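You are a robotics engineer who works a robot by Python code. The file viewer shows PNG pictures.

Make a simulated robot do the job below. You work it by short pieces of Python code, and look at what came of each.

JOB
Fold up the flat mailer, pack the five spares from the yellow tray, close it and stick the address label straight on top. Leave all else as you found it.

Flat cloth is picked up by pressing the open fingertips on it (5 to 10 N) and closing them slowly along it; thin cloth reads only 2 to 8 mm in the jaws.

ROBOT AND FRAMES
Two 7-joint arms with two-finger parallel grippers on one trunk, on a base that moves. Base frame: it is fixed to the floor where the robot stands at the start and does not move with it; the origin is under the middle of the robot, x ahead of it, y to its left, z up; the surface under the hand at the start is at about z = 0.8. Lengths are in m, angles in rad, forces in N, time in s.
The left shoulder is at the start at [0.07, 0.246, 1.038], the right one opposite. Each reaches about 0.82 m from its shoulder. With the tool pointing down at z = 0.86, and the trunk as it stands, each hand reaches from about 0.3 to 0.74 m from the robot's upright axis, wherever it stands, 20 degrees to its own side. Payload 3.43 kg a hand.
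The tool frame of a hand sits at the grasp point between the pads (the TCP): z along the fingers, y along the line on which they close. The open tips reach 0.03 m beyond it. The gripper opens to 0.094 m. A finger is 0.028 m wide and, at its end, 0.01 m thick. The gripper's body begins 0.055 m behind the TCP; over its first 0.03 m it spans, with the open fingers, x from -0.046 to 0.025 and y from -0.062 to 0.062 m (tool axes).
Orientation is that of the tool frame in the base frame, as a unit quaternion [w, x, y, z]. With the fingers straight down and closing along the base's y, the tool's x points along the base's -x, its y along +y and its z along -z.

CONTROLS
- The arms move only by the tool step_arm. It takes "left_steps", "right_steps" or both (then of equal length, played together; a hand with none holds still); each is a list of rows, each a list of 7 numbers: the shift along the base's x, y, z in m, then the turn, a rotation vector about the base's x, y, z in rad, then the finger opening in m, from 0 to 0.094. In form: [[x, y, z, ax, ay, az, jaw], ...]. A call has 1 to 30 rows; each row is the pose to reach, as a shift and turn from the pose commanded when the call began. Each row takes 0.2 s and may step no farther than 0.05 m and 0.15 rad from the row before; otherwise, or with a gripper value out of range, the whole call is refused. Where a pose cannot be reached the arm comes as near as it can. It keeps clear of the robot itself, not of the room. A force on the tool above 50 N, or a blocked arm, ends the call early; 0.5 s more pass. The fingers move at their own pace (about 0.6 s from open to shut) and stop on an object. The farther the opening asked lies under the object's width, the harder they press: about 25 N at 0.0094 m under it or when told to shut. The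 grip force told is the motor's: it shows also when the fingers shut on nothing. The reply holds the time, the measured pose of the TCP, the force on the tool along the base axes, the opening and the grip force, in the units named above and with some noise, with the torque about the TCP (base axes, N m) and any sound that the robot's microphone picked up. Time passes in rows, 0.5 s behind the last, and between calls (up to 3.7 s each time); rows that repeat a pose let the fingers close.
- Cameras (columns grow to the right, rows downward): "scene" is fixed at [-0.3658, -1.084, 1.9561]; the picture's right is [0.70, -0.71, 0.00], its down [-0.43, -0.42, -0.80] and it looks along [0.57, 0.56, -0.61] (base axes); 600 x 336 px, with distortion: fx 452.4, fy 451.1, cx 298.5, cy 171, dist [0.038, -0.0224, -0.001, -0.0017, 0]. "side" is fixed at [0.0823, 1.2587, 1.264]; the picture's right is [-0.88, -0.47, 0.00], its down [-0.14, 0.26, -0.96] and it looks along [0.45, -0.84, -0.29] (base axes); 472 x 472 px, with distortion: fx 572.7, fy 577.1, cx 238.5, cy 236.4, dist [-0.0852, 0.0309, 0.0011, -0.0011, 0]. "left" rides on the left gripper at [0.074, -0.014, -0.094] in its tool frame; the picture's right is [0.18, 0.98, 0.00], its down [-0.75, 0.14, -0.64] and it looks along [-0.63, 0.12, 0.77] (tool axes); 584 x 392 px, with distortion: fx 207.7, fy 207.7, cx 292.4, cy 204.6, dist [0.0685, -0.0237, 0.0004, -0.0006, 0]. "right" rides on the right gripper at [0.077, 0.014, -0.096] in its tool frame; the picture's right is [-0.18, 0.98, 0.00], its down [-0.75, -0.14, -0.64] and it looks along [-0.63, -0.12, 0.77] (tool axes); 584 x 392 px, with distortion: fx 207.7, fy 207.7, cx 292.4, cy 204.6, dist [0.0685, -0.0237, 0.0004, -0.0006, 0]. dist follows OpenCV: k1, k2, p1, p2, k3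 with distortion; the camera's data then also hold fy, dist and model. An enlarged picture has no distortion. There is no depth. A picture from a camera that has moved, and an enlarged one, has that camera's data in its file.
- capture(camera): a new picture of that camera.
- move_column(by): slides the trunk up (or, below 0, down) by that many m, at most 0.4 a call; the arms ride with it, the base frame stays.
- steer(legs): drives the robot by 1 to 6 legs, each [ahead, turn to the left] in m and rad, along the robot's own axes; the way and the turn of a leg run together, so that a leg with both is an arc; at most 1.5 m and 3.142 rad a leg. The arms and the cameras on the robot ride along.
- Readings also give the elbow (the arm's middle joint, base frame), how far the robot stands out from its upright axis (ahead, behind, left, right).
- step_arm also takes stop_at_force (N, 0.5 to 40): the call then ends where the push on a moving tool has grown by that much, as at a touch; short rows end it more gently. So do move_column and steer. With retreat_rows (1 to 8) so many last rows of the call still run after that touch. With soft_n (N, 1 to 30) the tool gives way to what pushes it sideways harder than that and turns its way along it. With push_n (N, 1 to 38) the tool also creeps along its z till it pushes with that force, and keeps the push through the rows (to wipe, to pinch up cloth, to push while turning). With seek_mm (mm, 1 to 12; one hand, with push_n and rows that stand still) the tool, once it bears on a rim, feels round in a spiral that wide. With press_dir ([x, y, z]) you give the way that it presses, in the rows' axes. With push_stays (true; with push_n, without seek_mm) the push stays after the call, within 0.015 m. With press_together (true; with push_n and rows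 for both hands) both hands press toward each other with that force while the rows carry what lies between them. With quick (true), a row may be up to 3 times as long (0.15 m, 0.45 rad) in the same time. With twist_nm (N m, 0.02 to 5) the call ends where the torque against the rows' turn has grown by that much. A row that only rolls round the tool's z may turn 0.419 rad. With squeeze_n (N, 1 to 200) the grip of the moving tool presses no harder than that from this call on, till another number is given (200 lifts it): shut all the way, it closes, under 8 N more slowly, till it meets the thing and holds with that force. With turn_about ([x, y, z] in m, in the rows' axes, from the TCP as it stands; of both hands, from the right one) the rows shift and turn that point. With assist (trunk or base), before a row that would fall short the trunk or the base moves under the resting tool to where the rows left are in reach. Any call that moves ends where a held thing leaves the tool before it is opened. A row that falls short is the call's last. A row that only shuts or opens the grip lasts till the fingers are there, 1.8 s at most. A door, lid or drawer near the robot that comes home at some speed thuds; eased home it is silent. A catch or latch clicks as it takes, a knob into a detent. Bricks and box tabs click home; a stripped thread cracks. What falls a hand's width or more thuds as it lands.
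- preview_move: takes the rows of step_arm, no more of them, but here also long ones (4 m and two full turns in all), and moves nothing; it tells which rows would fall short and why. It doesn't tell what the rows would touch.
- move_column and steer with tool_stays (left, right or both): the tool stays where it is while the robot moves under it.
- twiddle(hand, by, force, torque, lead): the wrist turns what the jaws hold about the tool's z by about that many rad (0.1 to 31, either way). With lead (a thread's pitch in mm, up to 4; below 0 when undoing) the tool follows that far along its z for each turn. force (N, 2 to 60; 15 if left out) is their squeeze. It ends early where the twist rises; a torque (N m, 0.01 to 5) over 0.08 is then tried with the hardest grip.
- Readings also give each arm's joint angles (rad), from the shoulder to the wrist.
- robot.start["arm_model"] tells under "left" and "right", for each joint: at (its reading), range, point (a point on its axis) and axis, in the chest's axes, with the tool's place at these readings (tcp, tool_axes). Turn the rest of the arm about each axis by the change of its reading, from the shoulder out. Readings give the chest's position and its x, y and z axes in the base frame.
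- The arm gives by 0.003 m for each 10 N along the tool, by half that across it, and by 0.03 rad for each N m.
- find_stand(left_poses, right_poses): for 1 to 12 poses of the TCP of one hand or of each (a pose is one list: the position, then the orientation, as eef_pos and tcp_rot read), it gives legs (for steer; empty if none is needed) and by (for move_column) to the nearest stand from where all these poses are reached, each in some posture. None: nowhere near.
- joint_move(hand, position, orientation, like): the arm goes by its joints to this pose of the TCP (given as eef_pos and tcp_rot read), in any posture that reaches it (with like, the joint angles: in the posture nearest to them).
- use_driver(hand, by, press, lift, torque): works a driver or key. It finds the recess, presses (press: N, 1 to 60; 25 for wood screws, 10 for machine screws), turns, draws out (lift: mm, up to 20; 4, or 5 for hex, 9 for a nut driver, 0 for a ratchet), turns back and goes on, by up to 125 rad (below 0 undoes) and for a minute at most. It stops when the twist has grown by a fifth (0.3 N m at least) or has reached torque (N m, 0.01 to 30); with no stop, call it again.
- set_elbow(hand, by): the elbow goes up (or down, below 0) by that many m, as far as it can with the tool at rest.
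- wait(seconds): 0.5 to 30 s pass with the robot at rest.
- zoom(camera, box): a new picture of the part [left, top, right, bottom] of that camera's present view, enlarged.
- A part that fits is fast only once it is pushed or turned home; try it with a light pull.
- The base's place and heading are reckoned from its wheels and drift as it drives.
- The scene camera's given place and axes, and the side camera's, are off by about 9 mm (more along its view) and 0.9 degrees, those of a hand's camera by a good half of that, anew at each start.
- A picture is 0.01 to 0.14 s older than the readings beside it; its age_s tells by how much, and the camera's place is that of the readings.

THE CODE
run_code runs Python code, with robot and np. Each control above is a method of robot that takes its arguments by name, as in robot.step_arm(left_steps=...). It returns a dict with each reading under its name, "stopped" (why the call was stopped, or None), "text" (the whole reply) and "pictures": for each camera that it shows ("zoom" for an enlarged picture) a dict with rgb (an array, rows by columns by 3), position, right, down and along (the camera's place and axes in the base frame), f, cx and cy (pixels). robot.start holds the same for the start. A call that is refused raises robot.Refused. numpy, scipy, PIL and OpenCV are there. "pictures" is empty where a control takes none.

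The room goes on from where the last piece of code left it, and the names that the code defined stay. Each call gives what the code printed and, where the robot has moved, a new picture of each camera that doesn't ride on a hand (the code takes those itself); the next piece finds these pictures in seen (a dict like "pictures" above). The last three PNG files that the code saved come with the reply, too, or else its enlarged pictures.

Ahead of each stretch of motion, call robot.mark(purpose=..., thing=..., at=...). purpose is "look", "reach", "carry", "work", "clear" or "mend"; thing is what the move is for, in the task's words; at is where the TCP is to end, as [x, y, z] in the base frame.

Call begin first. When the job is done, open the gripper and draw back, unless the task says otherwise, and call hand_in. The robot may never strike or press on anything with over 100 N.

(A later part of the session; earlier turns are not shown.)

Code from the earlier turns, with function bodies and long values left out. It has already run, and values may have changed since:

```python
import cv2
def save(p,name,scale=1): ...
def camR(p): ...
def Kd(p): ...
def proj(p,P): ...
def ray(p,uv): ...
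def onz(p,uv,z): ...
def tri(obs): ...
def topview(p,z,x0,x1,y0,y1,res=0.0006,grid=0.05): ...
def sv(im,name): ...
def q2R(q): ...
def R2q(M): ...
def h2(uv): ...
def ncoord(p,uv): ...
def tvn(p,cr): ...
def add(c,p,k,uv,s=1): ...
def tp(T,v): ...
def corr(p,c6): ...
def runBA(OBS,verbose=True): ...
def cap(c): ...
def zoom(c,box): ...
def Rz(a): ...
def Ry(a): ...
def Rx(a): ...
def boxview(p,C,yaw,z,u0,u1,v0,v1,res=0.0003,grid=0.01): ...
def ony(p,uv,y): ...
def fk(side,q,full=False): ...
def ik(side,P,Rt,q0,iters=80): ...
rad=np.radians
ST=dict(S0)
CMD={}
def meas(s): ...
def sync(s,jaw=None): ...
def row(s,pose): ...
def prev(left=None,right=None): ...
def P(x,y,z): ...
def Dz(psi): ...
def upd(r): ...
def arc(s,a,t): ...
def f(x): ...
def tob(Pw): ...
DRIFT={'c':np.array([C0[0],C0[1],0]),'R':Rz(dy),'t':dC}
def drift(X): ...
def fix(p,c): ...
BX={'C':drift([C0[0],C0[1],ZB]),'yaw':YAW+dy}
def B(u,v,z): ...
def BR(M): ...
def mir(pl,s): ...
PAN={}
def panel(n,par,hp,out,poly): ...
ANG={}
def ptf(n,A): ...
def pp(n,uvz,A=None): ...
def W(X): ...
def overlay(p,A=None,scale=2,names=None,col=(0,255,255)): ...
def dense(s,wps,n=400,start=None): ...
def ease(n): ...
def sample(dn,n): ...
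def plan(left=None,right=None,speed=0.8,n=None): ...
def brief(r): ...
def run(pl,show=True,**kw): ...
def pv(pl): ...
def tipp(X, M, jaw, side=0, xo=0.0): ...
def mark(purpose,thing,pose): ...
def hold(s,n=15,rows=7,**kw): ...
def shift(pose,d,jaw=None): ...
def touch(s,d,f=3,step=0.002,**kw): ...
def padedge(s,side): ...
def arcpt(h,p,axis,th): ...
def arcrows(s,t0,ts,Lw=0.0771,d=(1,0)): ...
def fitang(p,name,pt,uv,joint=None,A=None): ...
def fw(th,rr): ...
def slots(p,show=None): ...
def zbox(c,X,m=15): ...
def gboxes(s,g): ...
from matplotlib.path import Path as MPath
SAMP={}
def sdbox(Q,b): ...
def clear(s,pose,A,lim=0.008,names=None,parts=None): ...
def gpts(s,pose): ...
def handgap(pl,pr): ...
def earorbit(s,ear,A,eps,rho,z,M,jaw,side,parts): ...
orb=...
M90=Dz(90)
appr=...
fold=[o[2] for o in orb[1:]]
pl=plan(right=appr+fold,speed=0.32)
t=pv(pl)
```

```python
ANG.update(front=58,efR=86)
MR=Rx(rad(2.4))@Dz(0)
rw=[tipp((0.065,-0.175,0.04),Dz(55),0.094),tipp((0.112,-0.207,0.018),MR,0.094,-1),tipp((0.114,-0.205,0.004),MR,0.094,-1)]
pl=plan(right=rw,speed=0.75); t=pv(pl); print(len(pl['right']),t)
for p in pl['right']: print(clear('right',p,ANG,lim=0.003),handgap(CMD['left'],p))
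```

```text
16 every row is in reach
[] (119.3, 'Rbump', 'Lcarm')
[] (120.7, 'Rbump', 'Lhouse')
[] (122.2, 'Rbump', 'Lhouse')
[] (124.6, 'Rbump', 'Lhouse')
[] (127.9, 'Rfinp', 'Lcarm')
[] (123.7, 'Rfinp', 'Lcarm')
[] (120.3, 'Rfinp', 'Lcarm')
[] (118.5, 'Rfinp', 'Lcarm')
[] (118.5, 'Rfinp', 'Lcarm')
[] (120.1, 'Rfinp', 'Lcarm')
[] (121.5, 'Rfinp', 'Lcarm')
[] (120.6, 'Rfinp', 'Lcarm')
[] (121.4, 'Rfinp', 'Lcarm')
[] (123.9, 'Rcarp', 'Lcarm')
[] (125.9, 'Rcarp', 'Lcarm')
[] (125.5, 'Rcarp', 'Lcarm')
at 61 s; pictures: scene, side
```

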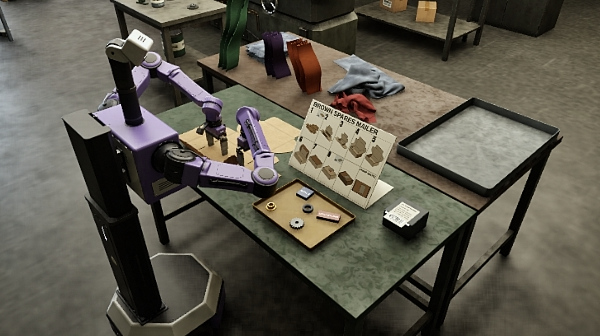

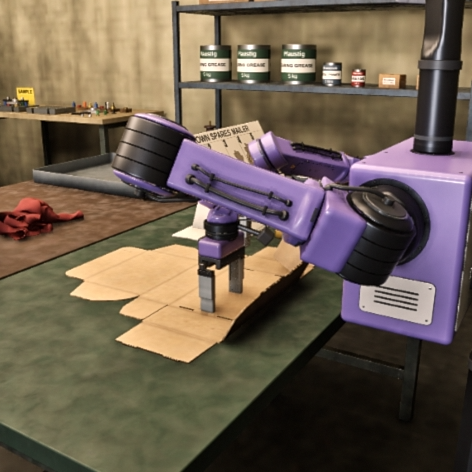

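```python
def bdir(d): return [float(x) for x in Rz(BX['yaw'])@np.array(d,float)]
def liftrows(s,inw,L,t0,ts,bias):
    p=CMD[s]; out=[]
    f=lambda t:(L*(1-np.cos(rad(t)))-0.0015*np.sin(rad(t))+bias*t/40,L*np.sin(rad(t))+0.0015*(1-np.cos(rad(t))))
    for t in ts:
        a,z=np.array(f(t))-np.array(f(t0)); out.append(shift(p,(a*inw[0],a*inw[1],z)))
    return out
mark('reach','right back ear',rw[-1])
r=run(pl); print(padedge('right',-1))
r=touch('right',(0,0,-0.010),f=4,step=0.002); print(padedge('right',-1),padedge('right',1))
mark('work','fold in the right back ear',tipp((0.114,-0.18,0.048),MR,0.094,-1))
r=run({'right':[shift(CMD['right'],(0,0.002,-0.0005))]*6},push_n=7,press_dir=bdir((0,1,0))); print(padedge('right',-1),padedge('right',1))
save(zoom('right',[185,140,245,190]),'a.png',2)
if r['right_contact_force'][1]<-4:
    r=run({'right':liftrows('right',(0,1),0.0775,0,(2,5,9,14,20,26,32,37,40),0.003)},push_n=7,press_dir=bdir((0,1,0))); print(padedge('right',-1))
    ANG['ebR']=40
    sv(overlay(cap('right')),'b.png'); save(zoom('right',[185,140,245,190]),'c.png',2)
```

```text
t 65.0 stopped: None
l tip(box) [0.0014 0.0582 0.0006] err [ 2.  -0.8  0.1] F [1.6, 1.5, 23.8] M [0.11, 0.08, 0.19] gap 0.0940 grip 0.1
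r tip(box) [ 0.1164 -0.1578  0.0079] err [2.4 0.2 2. ] F [0.1, 0.1, 0.5] M [0.03, 0.0, 0.01] gap 0.0939 grip 0.0
right joints allow a turn about the tool's z of: [1.571, -4.887]
[ 0.1163 -0.2048  0.0061]
t 66.8 stopped: stopped in row 5 (right hand): the force on the tool changed by as much as was asked; the commanded pose now lies on the row's line, as far along as the tool got
l tip(box) [0.0014 0.0582 0.0006] err [ 2.  -0.8  0.1] F [1.2, 1.2, 23.7] M [0.14, 0.1, 0.17] gap 0.0940 grip 0.1
r tip(box) [ 0.1158 -0.1579 -0.0011] err [0. 0. 0.] F [-1.0, 0.7, 0.3] M [-0.04, 0.03, -0.05] gap 0.0938 grip 0.0
right joints allow a turn about the tool's z of: [1.571, -4.887]
stopped in row 5 (right hand): the force on the tool changed by as much as was asked; the commanded pose now lies on the row's line, as far along as the tool got
[ 0.1158 -0.2048 -0.0028] [ 0.1159 -0.111   0.0006]
t 68.1 stopped: None
l tip(box) [0.0014 0.0582 0.0006] err [ 2.  -0.8  0.1] F [1.2, 4.1, 26.4] M [0.09, 0.08, 0.21] gap 0.0940 grip 0.0
r tip(box) [ 0.1162 -0.1508 -0.0008] err [0. 0. 0.] F [-2.0, -6.0, 0.1] M [-0.17, 0.1, -0.03] gap 0.0939 grip 0.9
left_mean force: [1.88, 3.18, 26.33]
right_mean force: [-0.95, -2.77, 0.58]
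right joints allow a turn about the tool's z of: [1.571, -4.887]
[ 0.116  -0.1977 -0.0022] [ 0.1164 -0.1039  0.0006]
t 70.4 stopped: None
l tip(box) [0.0014 0.0582 0.0006] err [ 2.  -0.8  0.1] F [1.9, 1.7, 25.9] M [0.1, 0.12, 0.22] gap 0.0940 grip 0.1
r tip(box) [ 0.1171 -0.1356  0.0485] err [0. 0. 0.] F [0.0, 0.2, -0.4] M [-0.02, -0.03, -0.01] gap 0.0939 grip 0.2
right joints allow a turn about the tool's z of: [2.618, -5.061]
[ 0.1172 -0.1825  0.0468]
at 70 s; pictures: scene, side, a.png, b.png, c.png
```

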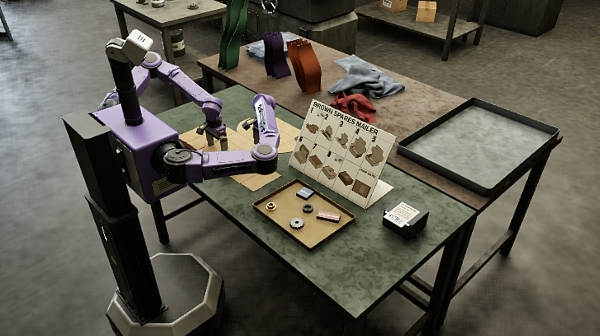

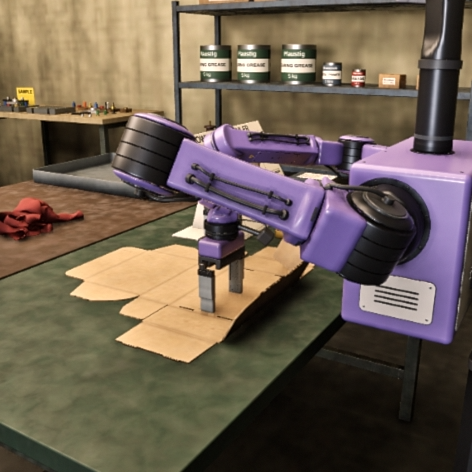

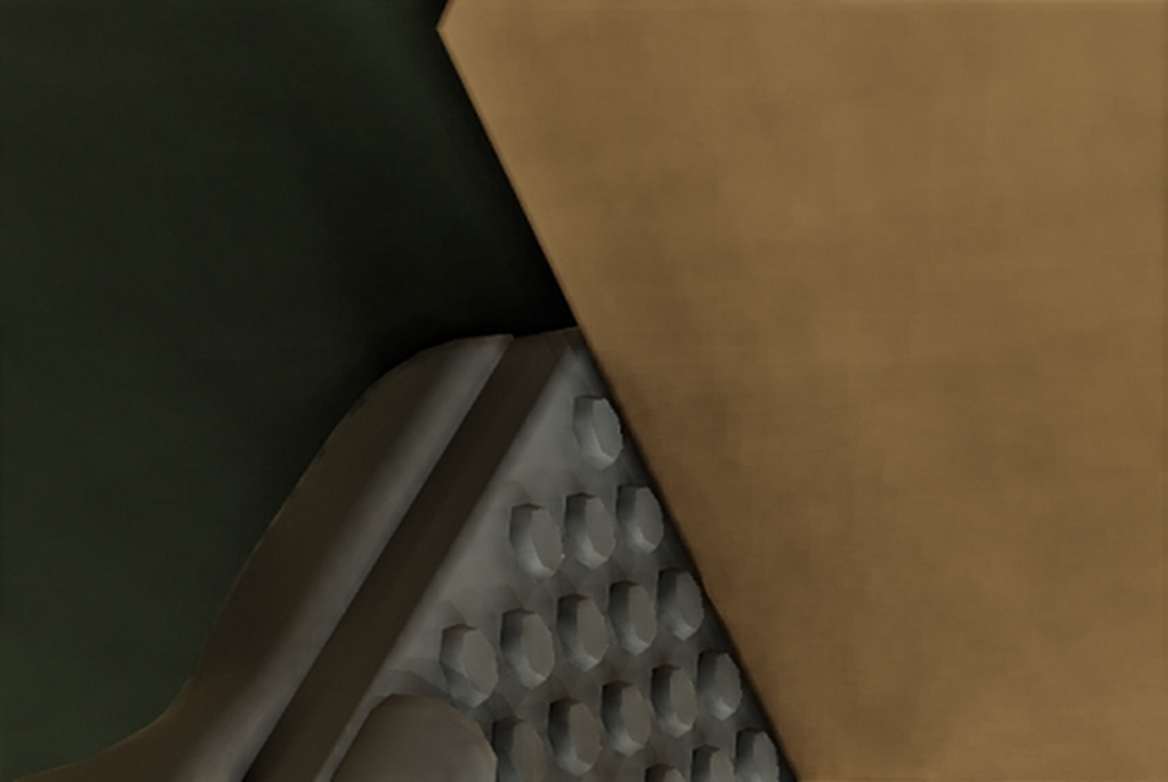

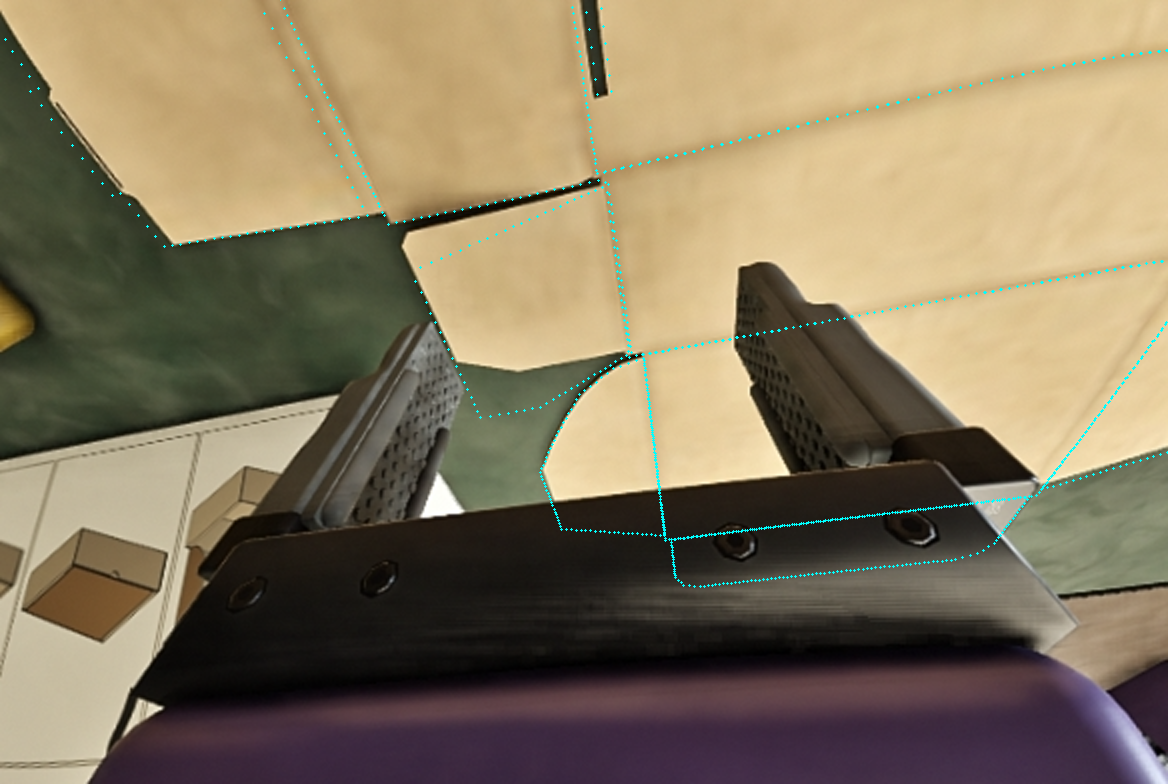

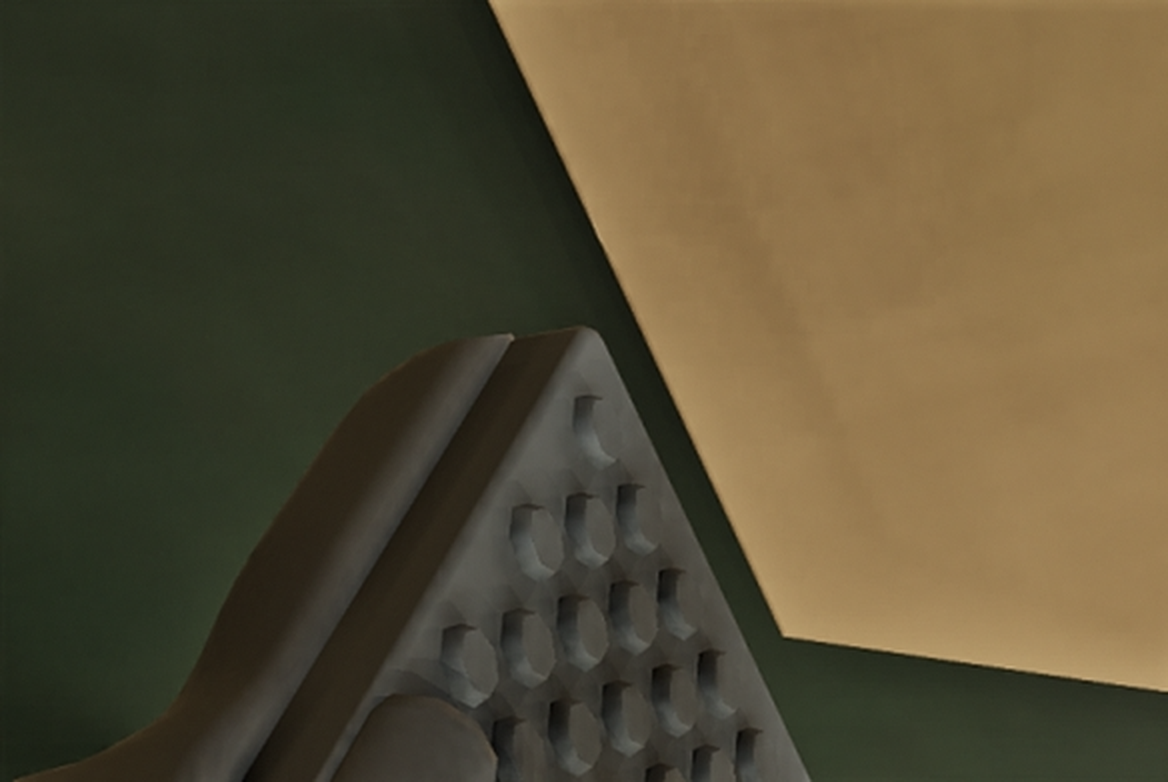

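```python
pr=cap('right')
print(fitang(pr,'ebR',[0.14,-0.2,0],h2((457,362))),fitang(pr,'ebR',[0.088,-0.2,0],h2((401,245))))
print(slots(pr))
z=zoom('side',[195,235,275,290]); sv(overlay(z,dict(ANG,ebR=0)),'a.png')
sv(overlay(pr,dict(ANG,ebR=8)),'b.png')
```

```text
(np.float64(1.0525459293510706), np.float64(5.25)) (np.float64(1.8747253458506743), np.float64(5.5))
{}
at 70 s; pictures: a.png, b.png
```

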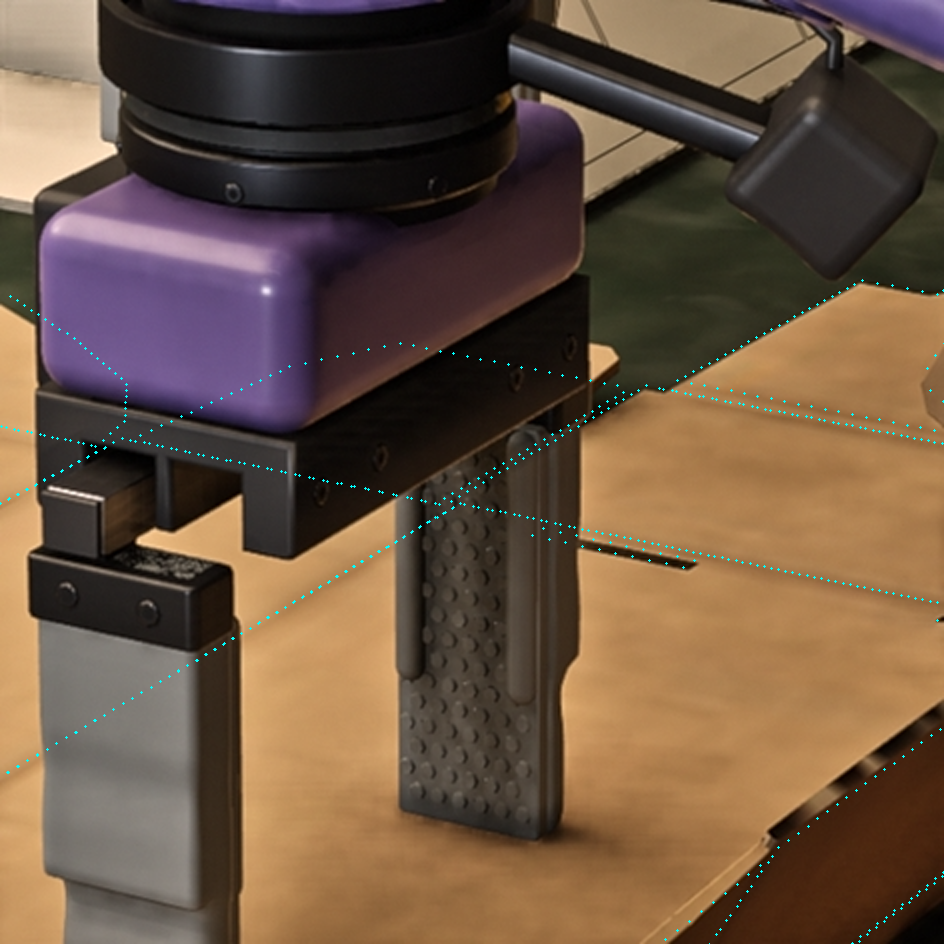

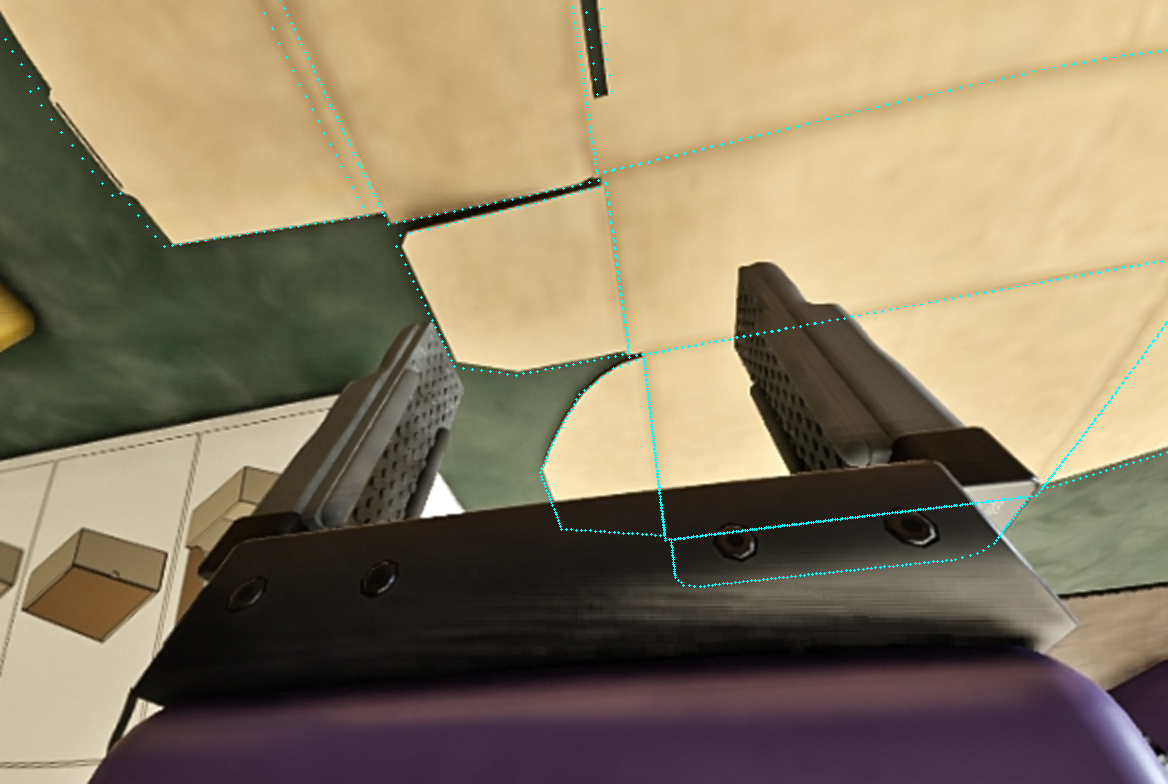

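```python
def earflat(sg,u,M,hv=0.1215,th0=7):
    side=sg; pts=[]
    for th,ov,pre in ((th0,None,0.0012),(th0+3,0.007,0.0018),(17,0.007,0.002),(26,0.007,0.002),(35,0.007,0.002),(45,0.007,0.002),(57,0.008,0.002),(70,0.011,0.001)):
        v=hv+0.0775*np.cos(rad(th))+0.0015*np.sin(rad(th))-pre
        z=-0.0005 if ov is None else -0.0015+0.0775*np.sin(rad(th))-0.0015*np.cos(rad(th))-ov
        pts.append((th,tipp((u,sg*v,z),M,0.094,side)))
    for th,j in ((84,0.08),(98,0.06),(112,0.04),(126,0.025),(140,0.02),(152,0.02),(162,0.02),(168,0.02),(169,0.02)):
        pts.append((th,tipp((u,sg*(hv+0.061*np.cos(rad(th))+0.0015*np.sin(rad(th))),-0.0015+0.061*np.sin(rad(th))-0.0015*np.cos(rad(th))),M,j,side)))
    return pts
pts=earflat(-1,0.117,MR)
for th,p in pts[7:]: print(th,handgap(CMD['left'],p),clear('right',p,dict(ANG,ebR=th),lim=0.002))
rw=[tipp((0.117,-0.203,0.025),MR,0.094,-1),tipp((0.117,-0.2035,0.006),MR,0.094,-1),tipp((0.117,-0.202,-0.001),MR,0.094,-1)]
pl=plan(right=rw,speed=0.35); pl['right']+=[pts[0][1]]+[p for _,p in pts]
t=pv(pl); print(len(pl['right']),t)
if t.startswith('every'):
    mark('mend','right back ear',rw[-1])
    n=len(pl['right'])-len(pts)-1
    r=run({'right':pl['right'][:n]+[pts[0][1]]*2}); print(padedge('right',-1))
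    mark('work','fold in the right back ear',pts[-1][1])
    r=run({'right':[p for _,p in pts[1:]]}); print(padedge('right',-1))
    ANG['ebR']=169
    sv(overlay(cap('right')),'a.png')
```

```text
70 (85.2, 'Rcam', 'Lhouse') [('ebR', 'tipm', -1.6)]
84 (73.9, 'Rcam', 'Lhouse') [('ebR', 'tipm', -2.0)]
98 (69.5, 'Rcam', 'Lhouse') [('ebR', 'tipm', -0.9)]
112 (63.7, 'Rcam', 'Lhouse') [('ebR', 'tipm', -0.9)]
126 (55.3, 'Rcam', 'Lhouse') [('ebR', 'tipm', -0.8)]
140 (43.6, 'Rcam', 'Lhouse') [('ebR', 'tipm', -0.6)]
152 (34.1, 'Rcam', 'Lhouse') [('ebR', 'tipm', -0.4)]
162 (29.5, 'Rcam', 'Lhouse') [('ebR', 'tipm', -0.2)]
168 (27.7, 'Rcam', 'Lhouse') [('ebR', 'tipm', -0.1)]
169 (27.4, 'Rcam', 'Lhouse') [('ebR', 'tipm', -0.1)]
23 every row is in reach
t 72.1 stopped: None
l tip(box) [0.0014 0.0582 0.0006] err [ 2.  -0.8  0.1] F [1.1, 2.6, 27.2] M [0.17, 0.06, 0.21] gap 0.0940 grip 0.1
r tip(box) [ 0.1168 -0.1504  0.0011] err [-0.2  0.1 -0.3] F [2.4, -2.0, 0.5] M [-0.05, -0.05, 0.05] gap 0.0939 grip 0.1
right joints allow a turn about the tool's z of: [1.571, -4.887]
[ 0.1167 -0.1973 -0.0008]
t 75.6 stopped: None
l tip(box) [0.0014 0.0582 0.0006] err [ 2.  -0.8  0.1] F [1.3, 1.5, 25.8] M [0.1, 0.09, 0.23] gap 0.0940 grip 0.0
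r tip(box) [ 0.1157 -0.0508  0.0115] err [-1.2  1.1 -0.5] F [-0.2, -0.3, 1.1] M [-0.02, 0.01, -0.03] gap 0.0198 grip 0.1
right joints allow a turn about the tool's z of: [2.269, -5.061]
[ 0.1157 -0.0607  0.0111]
at 76 s; pictures: scene, side, a.png
```

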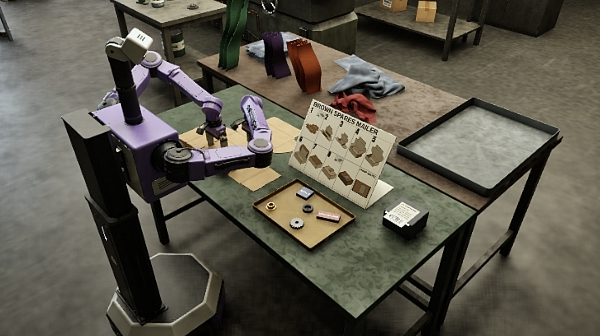

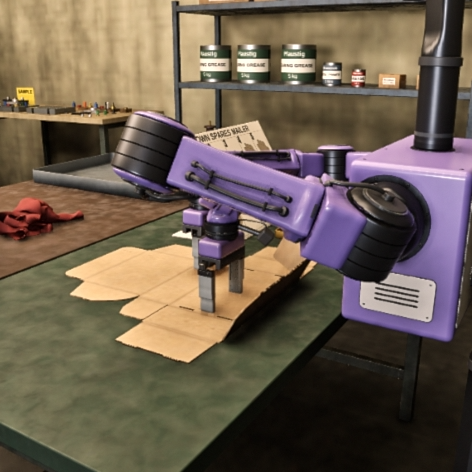

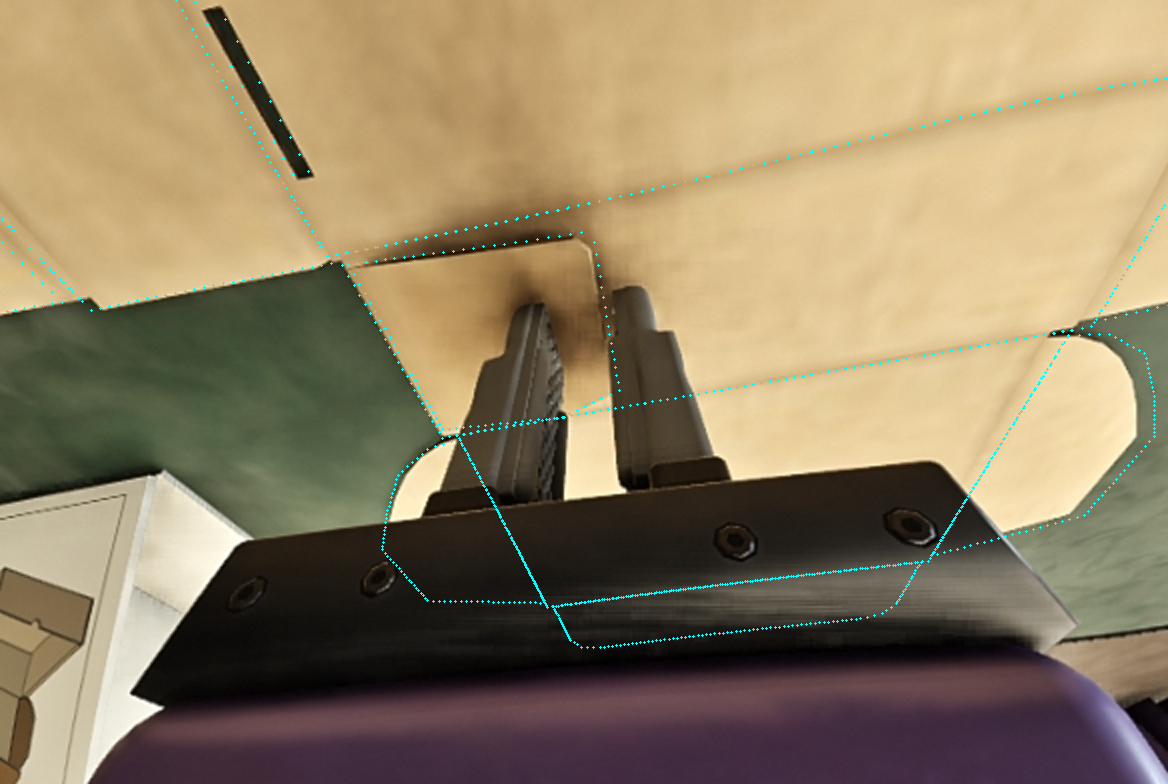

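```python
def wallpt(fb,th,a,b):  # point of a folded ear: a up the wall, b off the wall
    return np.array([fb*(0.081+a*np.cos(rad(th))-b*np.sin(rad(th))),-0.0015+a*np.sin(rad(th))+b*np.cos(rad(th))])
def bypoint(X,M,jaw,tp_):
    Rm=BR(M); return (B(*X)-Rm@np.array(tp_,float),Rm,jaw)
def edgepose(th,b,phi,v,jaw=0.094,roll=0):
    for a in np.arange(0.10,0.06,-0.0002):
        u,z=wallpt(-1,th,a,b); p=bypoint((u,v,z),Rx(rad(roll))@Ry(rad(-phi))@Dz(0),jaw,(0.025,0,-0.055))
        if clear('right',p,dict(ANG,front=th,efR=88),lim=-0.0015,names=['efR'],parts=['house']): return p,a
ANG['ebR']=87
seq=[]
for th,b,phi in ((58,0.032,15),(64,0.035,17),(70,0.038,19.5),(76,0.040,22),(82,0.042,24),(87,0.0435,25.7),(90,0.044,26.5)):
    p,a=edgepose(th,b,phi,-0.1225); seq.append(p)
    ch=np.array(ST['chest position']); Rc=np.array(ST['chest axes'])
    q,e=ik('right',Rc@(p[0]-ch),Rc@p[1],ST['right_joint angles'])
    print(th,round(a,4),tob(p[0]+0.03*p[1][:,2]+0.014*p[1][:,0]).round(4),q.round(2),round(e,4),clear('right',p,dict(ANG,front=th),lim=0.005),handgap(CMD['left'],p))
back=[tipp((0.117,-(0.1215+0.061*np.cos(rad(th))+0.0015*np.sin(rad(th))),-0.0015+0.061*np.sin(rad(th))-0.0015*np.cos(rad(th))),MR,j,-1) for th,j in ((158,0.02),(142,0.022),(125,0.028),(108,0.04),(92,0.052),(80,0.065))]
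via=[tipp((0.085,-0.118,0.055),Ry(rad(-3))@Dz(0),0.094),tipp((-0.01,-0.12,0.04),Ry(rad(-10))@Dz(0),0.094),shift(seq[0],(0.004,0,0.018)),shift(seq[0],(-0.001,0,0.003))]
pl=plan(right=back,speed=0.42)
st=CMD['right']; CMD['right']=back[-1]; pl2=plan(right=via,speed=0.7); CMD['right']=st
pl['right']=pl['right']+pl2['right']
print(len(pl['right']),pv({'right':pl['right']+seq}))
for p in pl2['right']: print(clear('right',p,ANG,lim=0.004),handgap(CMD['left'],p))
```

```text
58 0.0774 [[-0.0623 -0.1225  0.0018]] [ 1.44  0.91  1.59  2.45 -1.33 -1.91  2.14] 0.0 [('base', 'tipp', 2.1), ('efR', 'house', -1.6), ('outR', 'tipm', 1.9)] (63.3, 'Rfinp', 'Lfinm')
64 0.0738 [[-0.0465 -0.1225  0.0021]] [ 1.44  0.91  1.6   2.43 -1.37 -1.9   2.11] 0.0 [('base', 'tipp', 2.4), ('efR', 'house', -1.6), ('outR', 'tipm', 2.1)] (58.7, 'Rfinp', 'Lfinm')
70 0.072 [[-0.0312 -0.1225  0.0027]] [ 1.43  0.9   1.6   2.41 -1.42 -1.89  2.09] 0.0001 [('base', 'tipp', 3.1), ('efR', 'house', -1.6), ('outR', 'tipm', 2.7)] (56.3, 'Rcarp', 'Lcarm')
76 0.0718 [[-0.0175 -0.1225  0.0032]] [ 1.42  0.9   1.6   2.39 -1.48 -1.87  2.07] 0.0001 [('base', 'tipp', 3.2), ('efR', 'house', -1.6), ('outR', 'tipm', 3.4)] (55.5, 'Rcarp', 'Lcarm')
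82 0.0714 [[-0.0047 -0.1225  0.0019]] [ 1.4   0.89  1.61  2.37 -1.54 -1.86  2.05] 0.0001 [('base', 'tipp', 1.9), ('efR', 'house', -1.7), ('outR', 'tipm', 2.3)] (55.5, 'Rcarp', 'Lcarm')
87 0.071 [[ 0.0055 -0.1225 -0.0001]] [ 1.39  0.89  1.61  2.36 -1.59 -1.84  2.04] 0.0001 [('base', 'tipp', 0.4), ('front', 'cam', 1.2), ('efR', 'house', -1.6), ('efR', 'cam', 3.0), ('outR', 'tipm', -0.1)] (55.4, 'Rcarp', 'Lcarm')
90 0.071 [[ 0.0108 -0.1225 -0.0017]] [ 1.38  0.89  1.61  2.35 -1.61 -1.83  2.03] 0.0001 [('base', 'tipp', -1.5), ('front', 'cam', -1.5), ('efR', 'house', -1.7), ('efR', 'cam', 0.3), ('outR', 'tipm', -0.6)] (55.4, 'Rcarp', 'Lcarm')
14 every row is in reach
[] (83.4, 'Rhouse', 'Lhouse')
[] (68.7, 'Rcarp', 'Lhouse')
[] (55.2, 'Rfinp', 'Lcarm')
[] (53.2, 'Rfinp', 'Lcarm')
[] (53.9, 'Rfinp', 'Lcarm')
[] (56.9, 'Rfinp', 'Lcarm')
[] (62.9, 'Rfinp', 'Lfinm')
[('efR', 'house', 1.5)] (63.7, 'Rfinp', 'Lfinm')
at 76 s; pictures: scene, side
```

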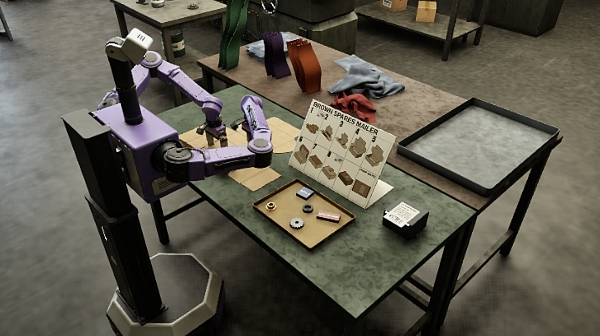

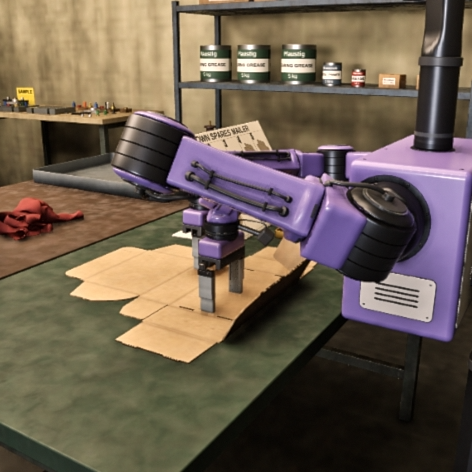

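```python
seq=[edgepose(th,b,phi,-0.1225)[0] for th,b,phi in ((58,0.033,17),(64,0.036,20),(70,0.039,22.5),(76,0.041,24.5),(82,0.043,26),(87,0.0445,27),(90,0.045,27.7))]
via=[tipp((0.085,-0.118,0.055),Ry(rad(-3))@Dz(0),0.094),tipp((-0.005,-0.12,0.04),Ry(rad(-11))@Dz(0),0.094),shift(seq[0],(0.005,0,0.019)),shift(seq[0],(0,0,0.005))]
pl=plan(right=back,speed=0.42)
st=CMD['right']; CMD['right']=back[-1]; pl2=plan(right=via,speed=0.65); CMD['right']=st
pl['right']=pl['right']+pl2['right']
t=pv({'right':pl['right']+seq}); print(len(pl['right']),t)
if t.startswith('every'):
    mark('reach','right ears and front wall',via[-1]); r=run(pl)
    sv(overlay(cap('left')),'a.png'); sv(overlay(zbox('scene',[[-.15,-.22,0],[.16,-.22,0],[.16,0,0.1],[-.15,0,0.15]])),'b.png'); sv(overlay(zoom('side',[190,200,360,370])),'c.png')
```

```text
14 every row is in reach
t 79.0 stopped: None
l tip(box) [0.0014 0.0582 0.0006] err [ 2.  -0.8  0.1] F [2.1, 2.0, 26.7] M [0.11, 0.11, 0.18] gap 0.0940 grip 0.0
r tip(box) [-0.0466 -0.1217  0.0117] err [-1.7  0.6 -0.1] F [-1.4, -1.2, 0.4] M [0.01, -0.01, 0.0] gap 0.0937 grip 0.1
right joints allow a turn about the tool's z of: [0.873, -5.236]
at 79 s; pictures: scene, side, a.png, b.png, c.png
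```

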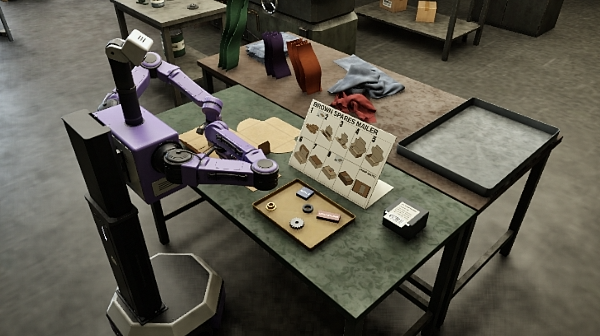

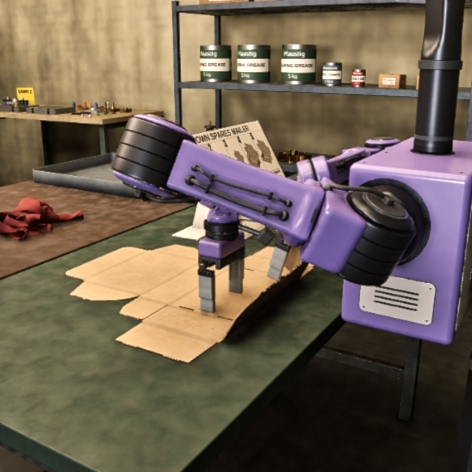

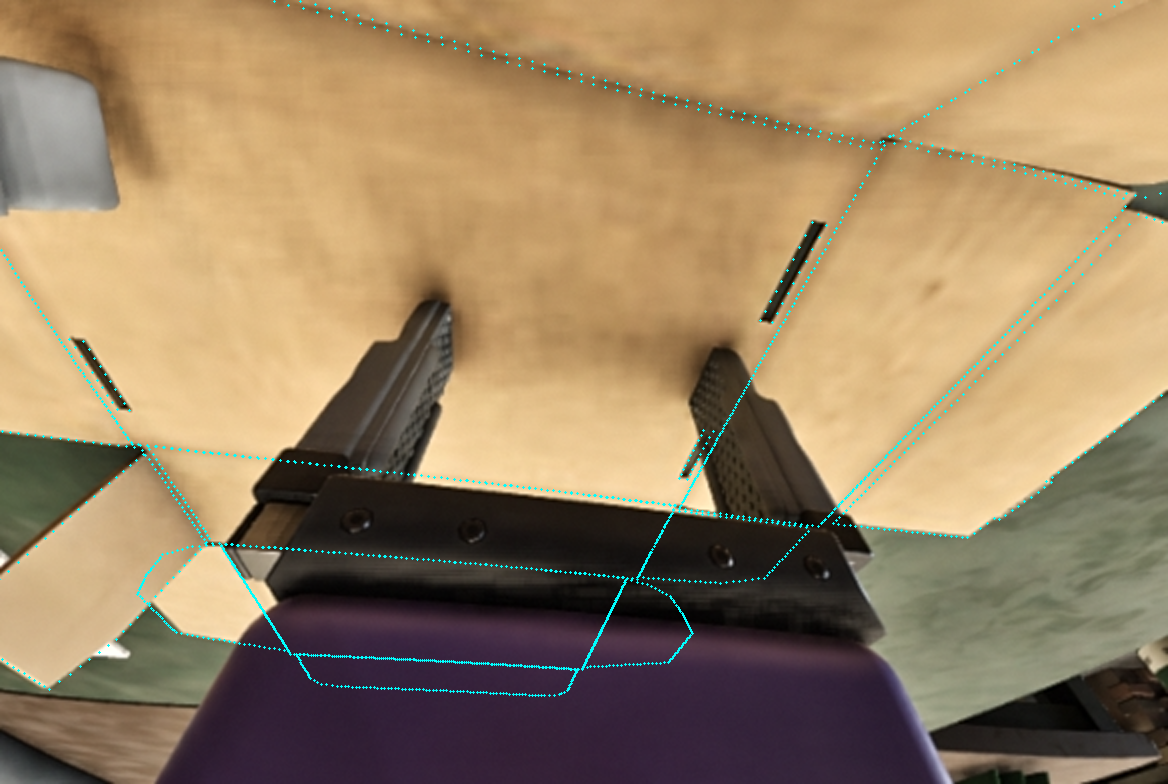

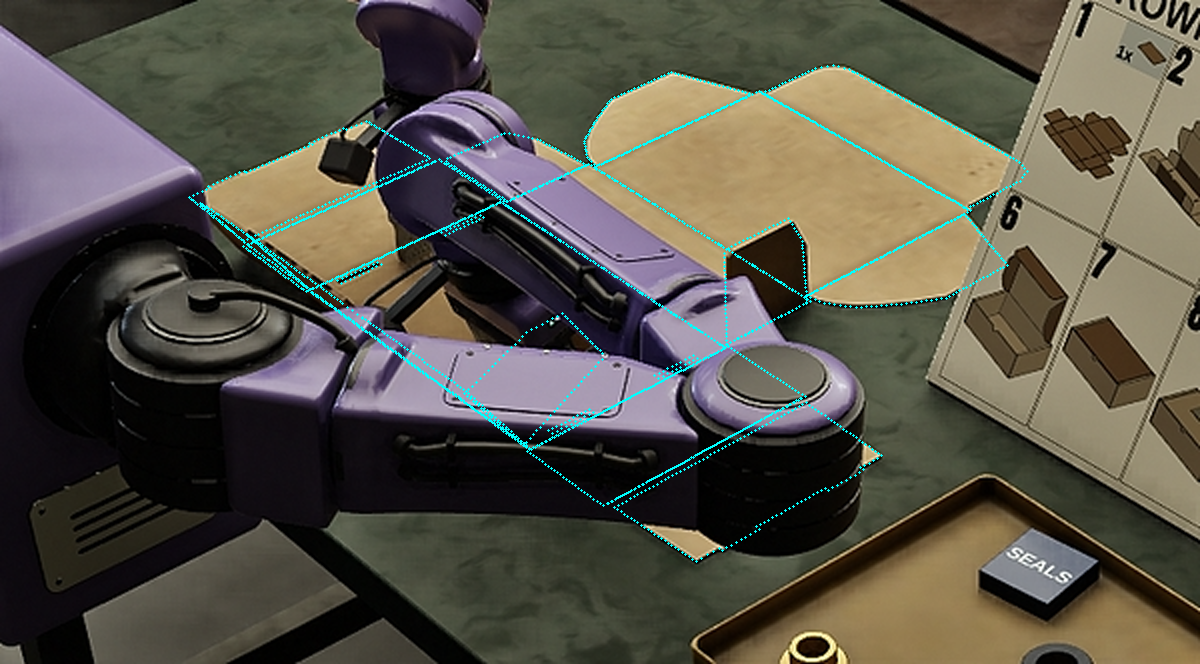

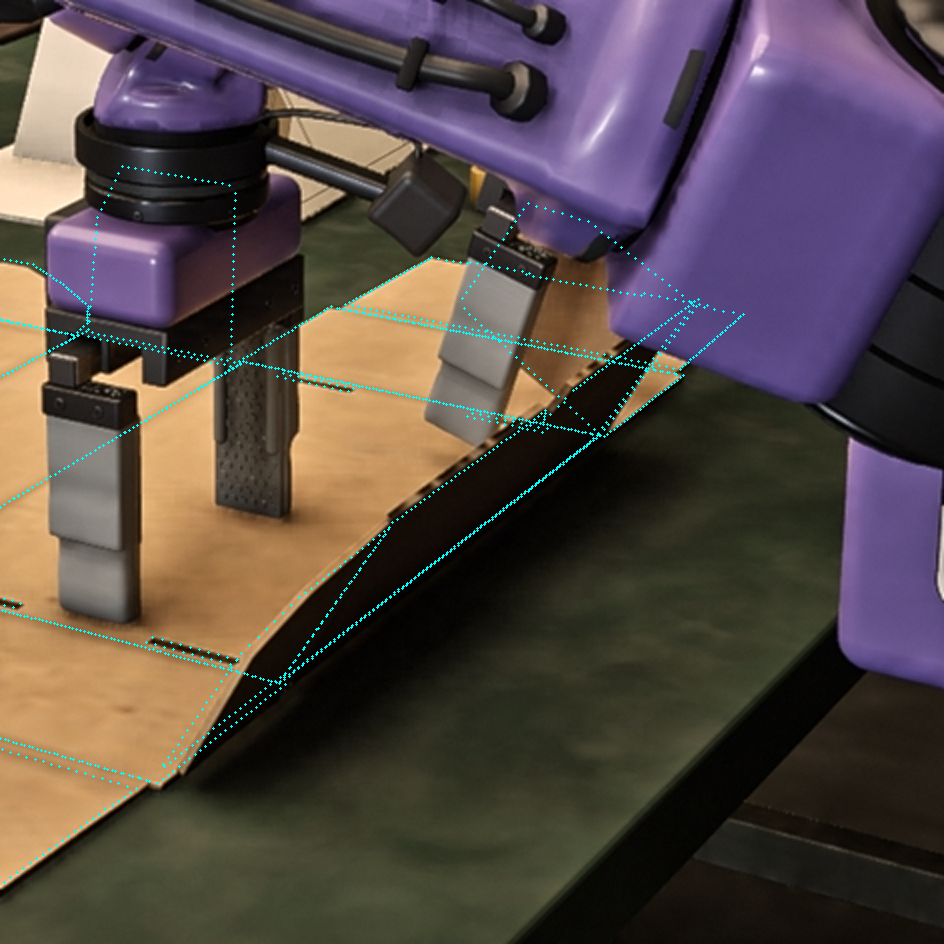

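```python
mark('work','stand the front wall upright',seq[-1])
rows=plan(right=seq[:4],speed=0.16)['right']; print(len(rows))
r=run({'right':rows})
ANG['front']=76
sv(overlay(zoom('side',[190,200,360,370])),'a.png')
if np.linalg.norm(r['right_contact_force'])<12:
    rows=plan(right=seq[4:-1]+[shift(seq[-1],(0,0,0.001))],speed=0.14)['right']; rows+=[rows[-1]]*2
    r=run({'right':rows})
    ANG['front']=89
    sv(overlay(zoom('side',[190,200,360,370])),'b.png'); sv(overlay(cap('right')),'c.png')
```

```text
8
t 80.9 stopped: None
l tip(box) [0.0014 0.0582 0.0006] err [ 2.  -0.8  0.1] F [1.7, 1.6, 26.1] M [0.18, 0.1, 0.22] gap 0.0940 grip 0.1
r tip(box) [-0.0026 -0.1222  0.0106] err [-2.   0.3 -0. ] F [0.0, 0.0, 0.1] M [0.03, 0.02, 0.01] gap 0.0937 grip 0.1
right joints allow a turn about the tool's z of: [0.873, -5.061]
t 82.4 stopped: None
l tip(box) [0.0014 0.0582 0.0006] err [ 2.  -0.8  0.1] F [2.0, 2.7, 25.3] M [0.15, 0.11, 0.21] gap 0.0940 grip 0.1
r tip(box) [ 0.0251 -0.122   0.0075] err [-0.4  0.4  0.3] F [-0.3, 0.0, -0.1] M [0.01, 0.03, 0.01] gap 0.0937 grip 0.0
left_mean force: [1.39, 1.48, 26.14]
right_mean force: [-0.68, -0.06, 1.1]
right joints allow a turn about the tool's z of: [0.873, -5.061]
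at 82 s; pictures: scene, side, a.png, b.png, c.png
```

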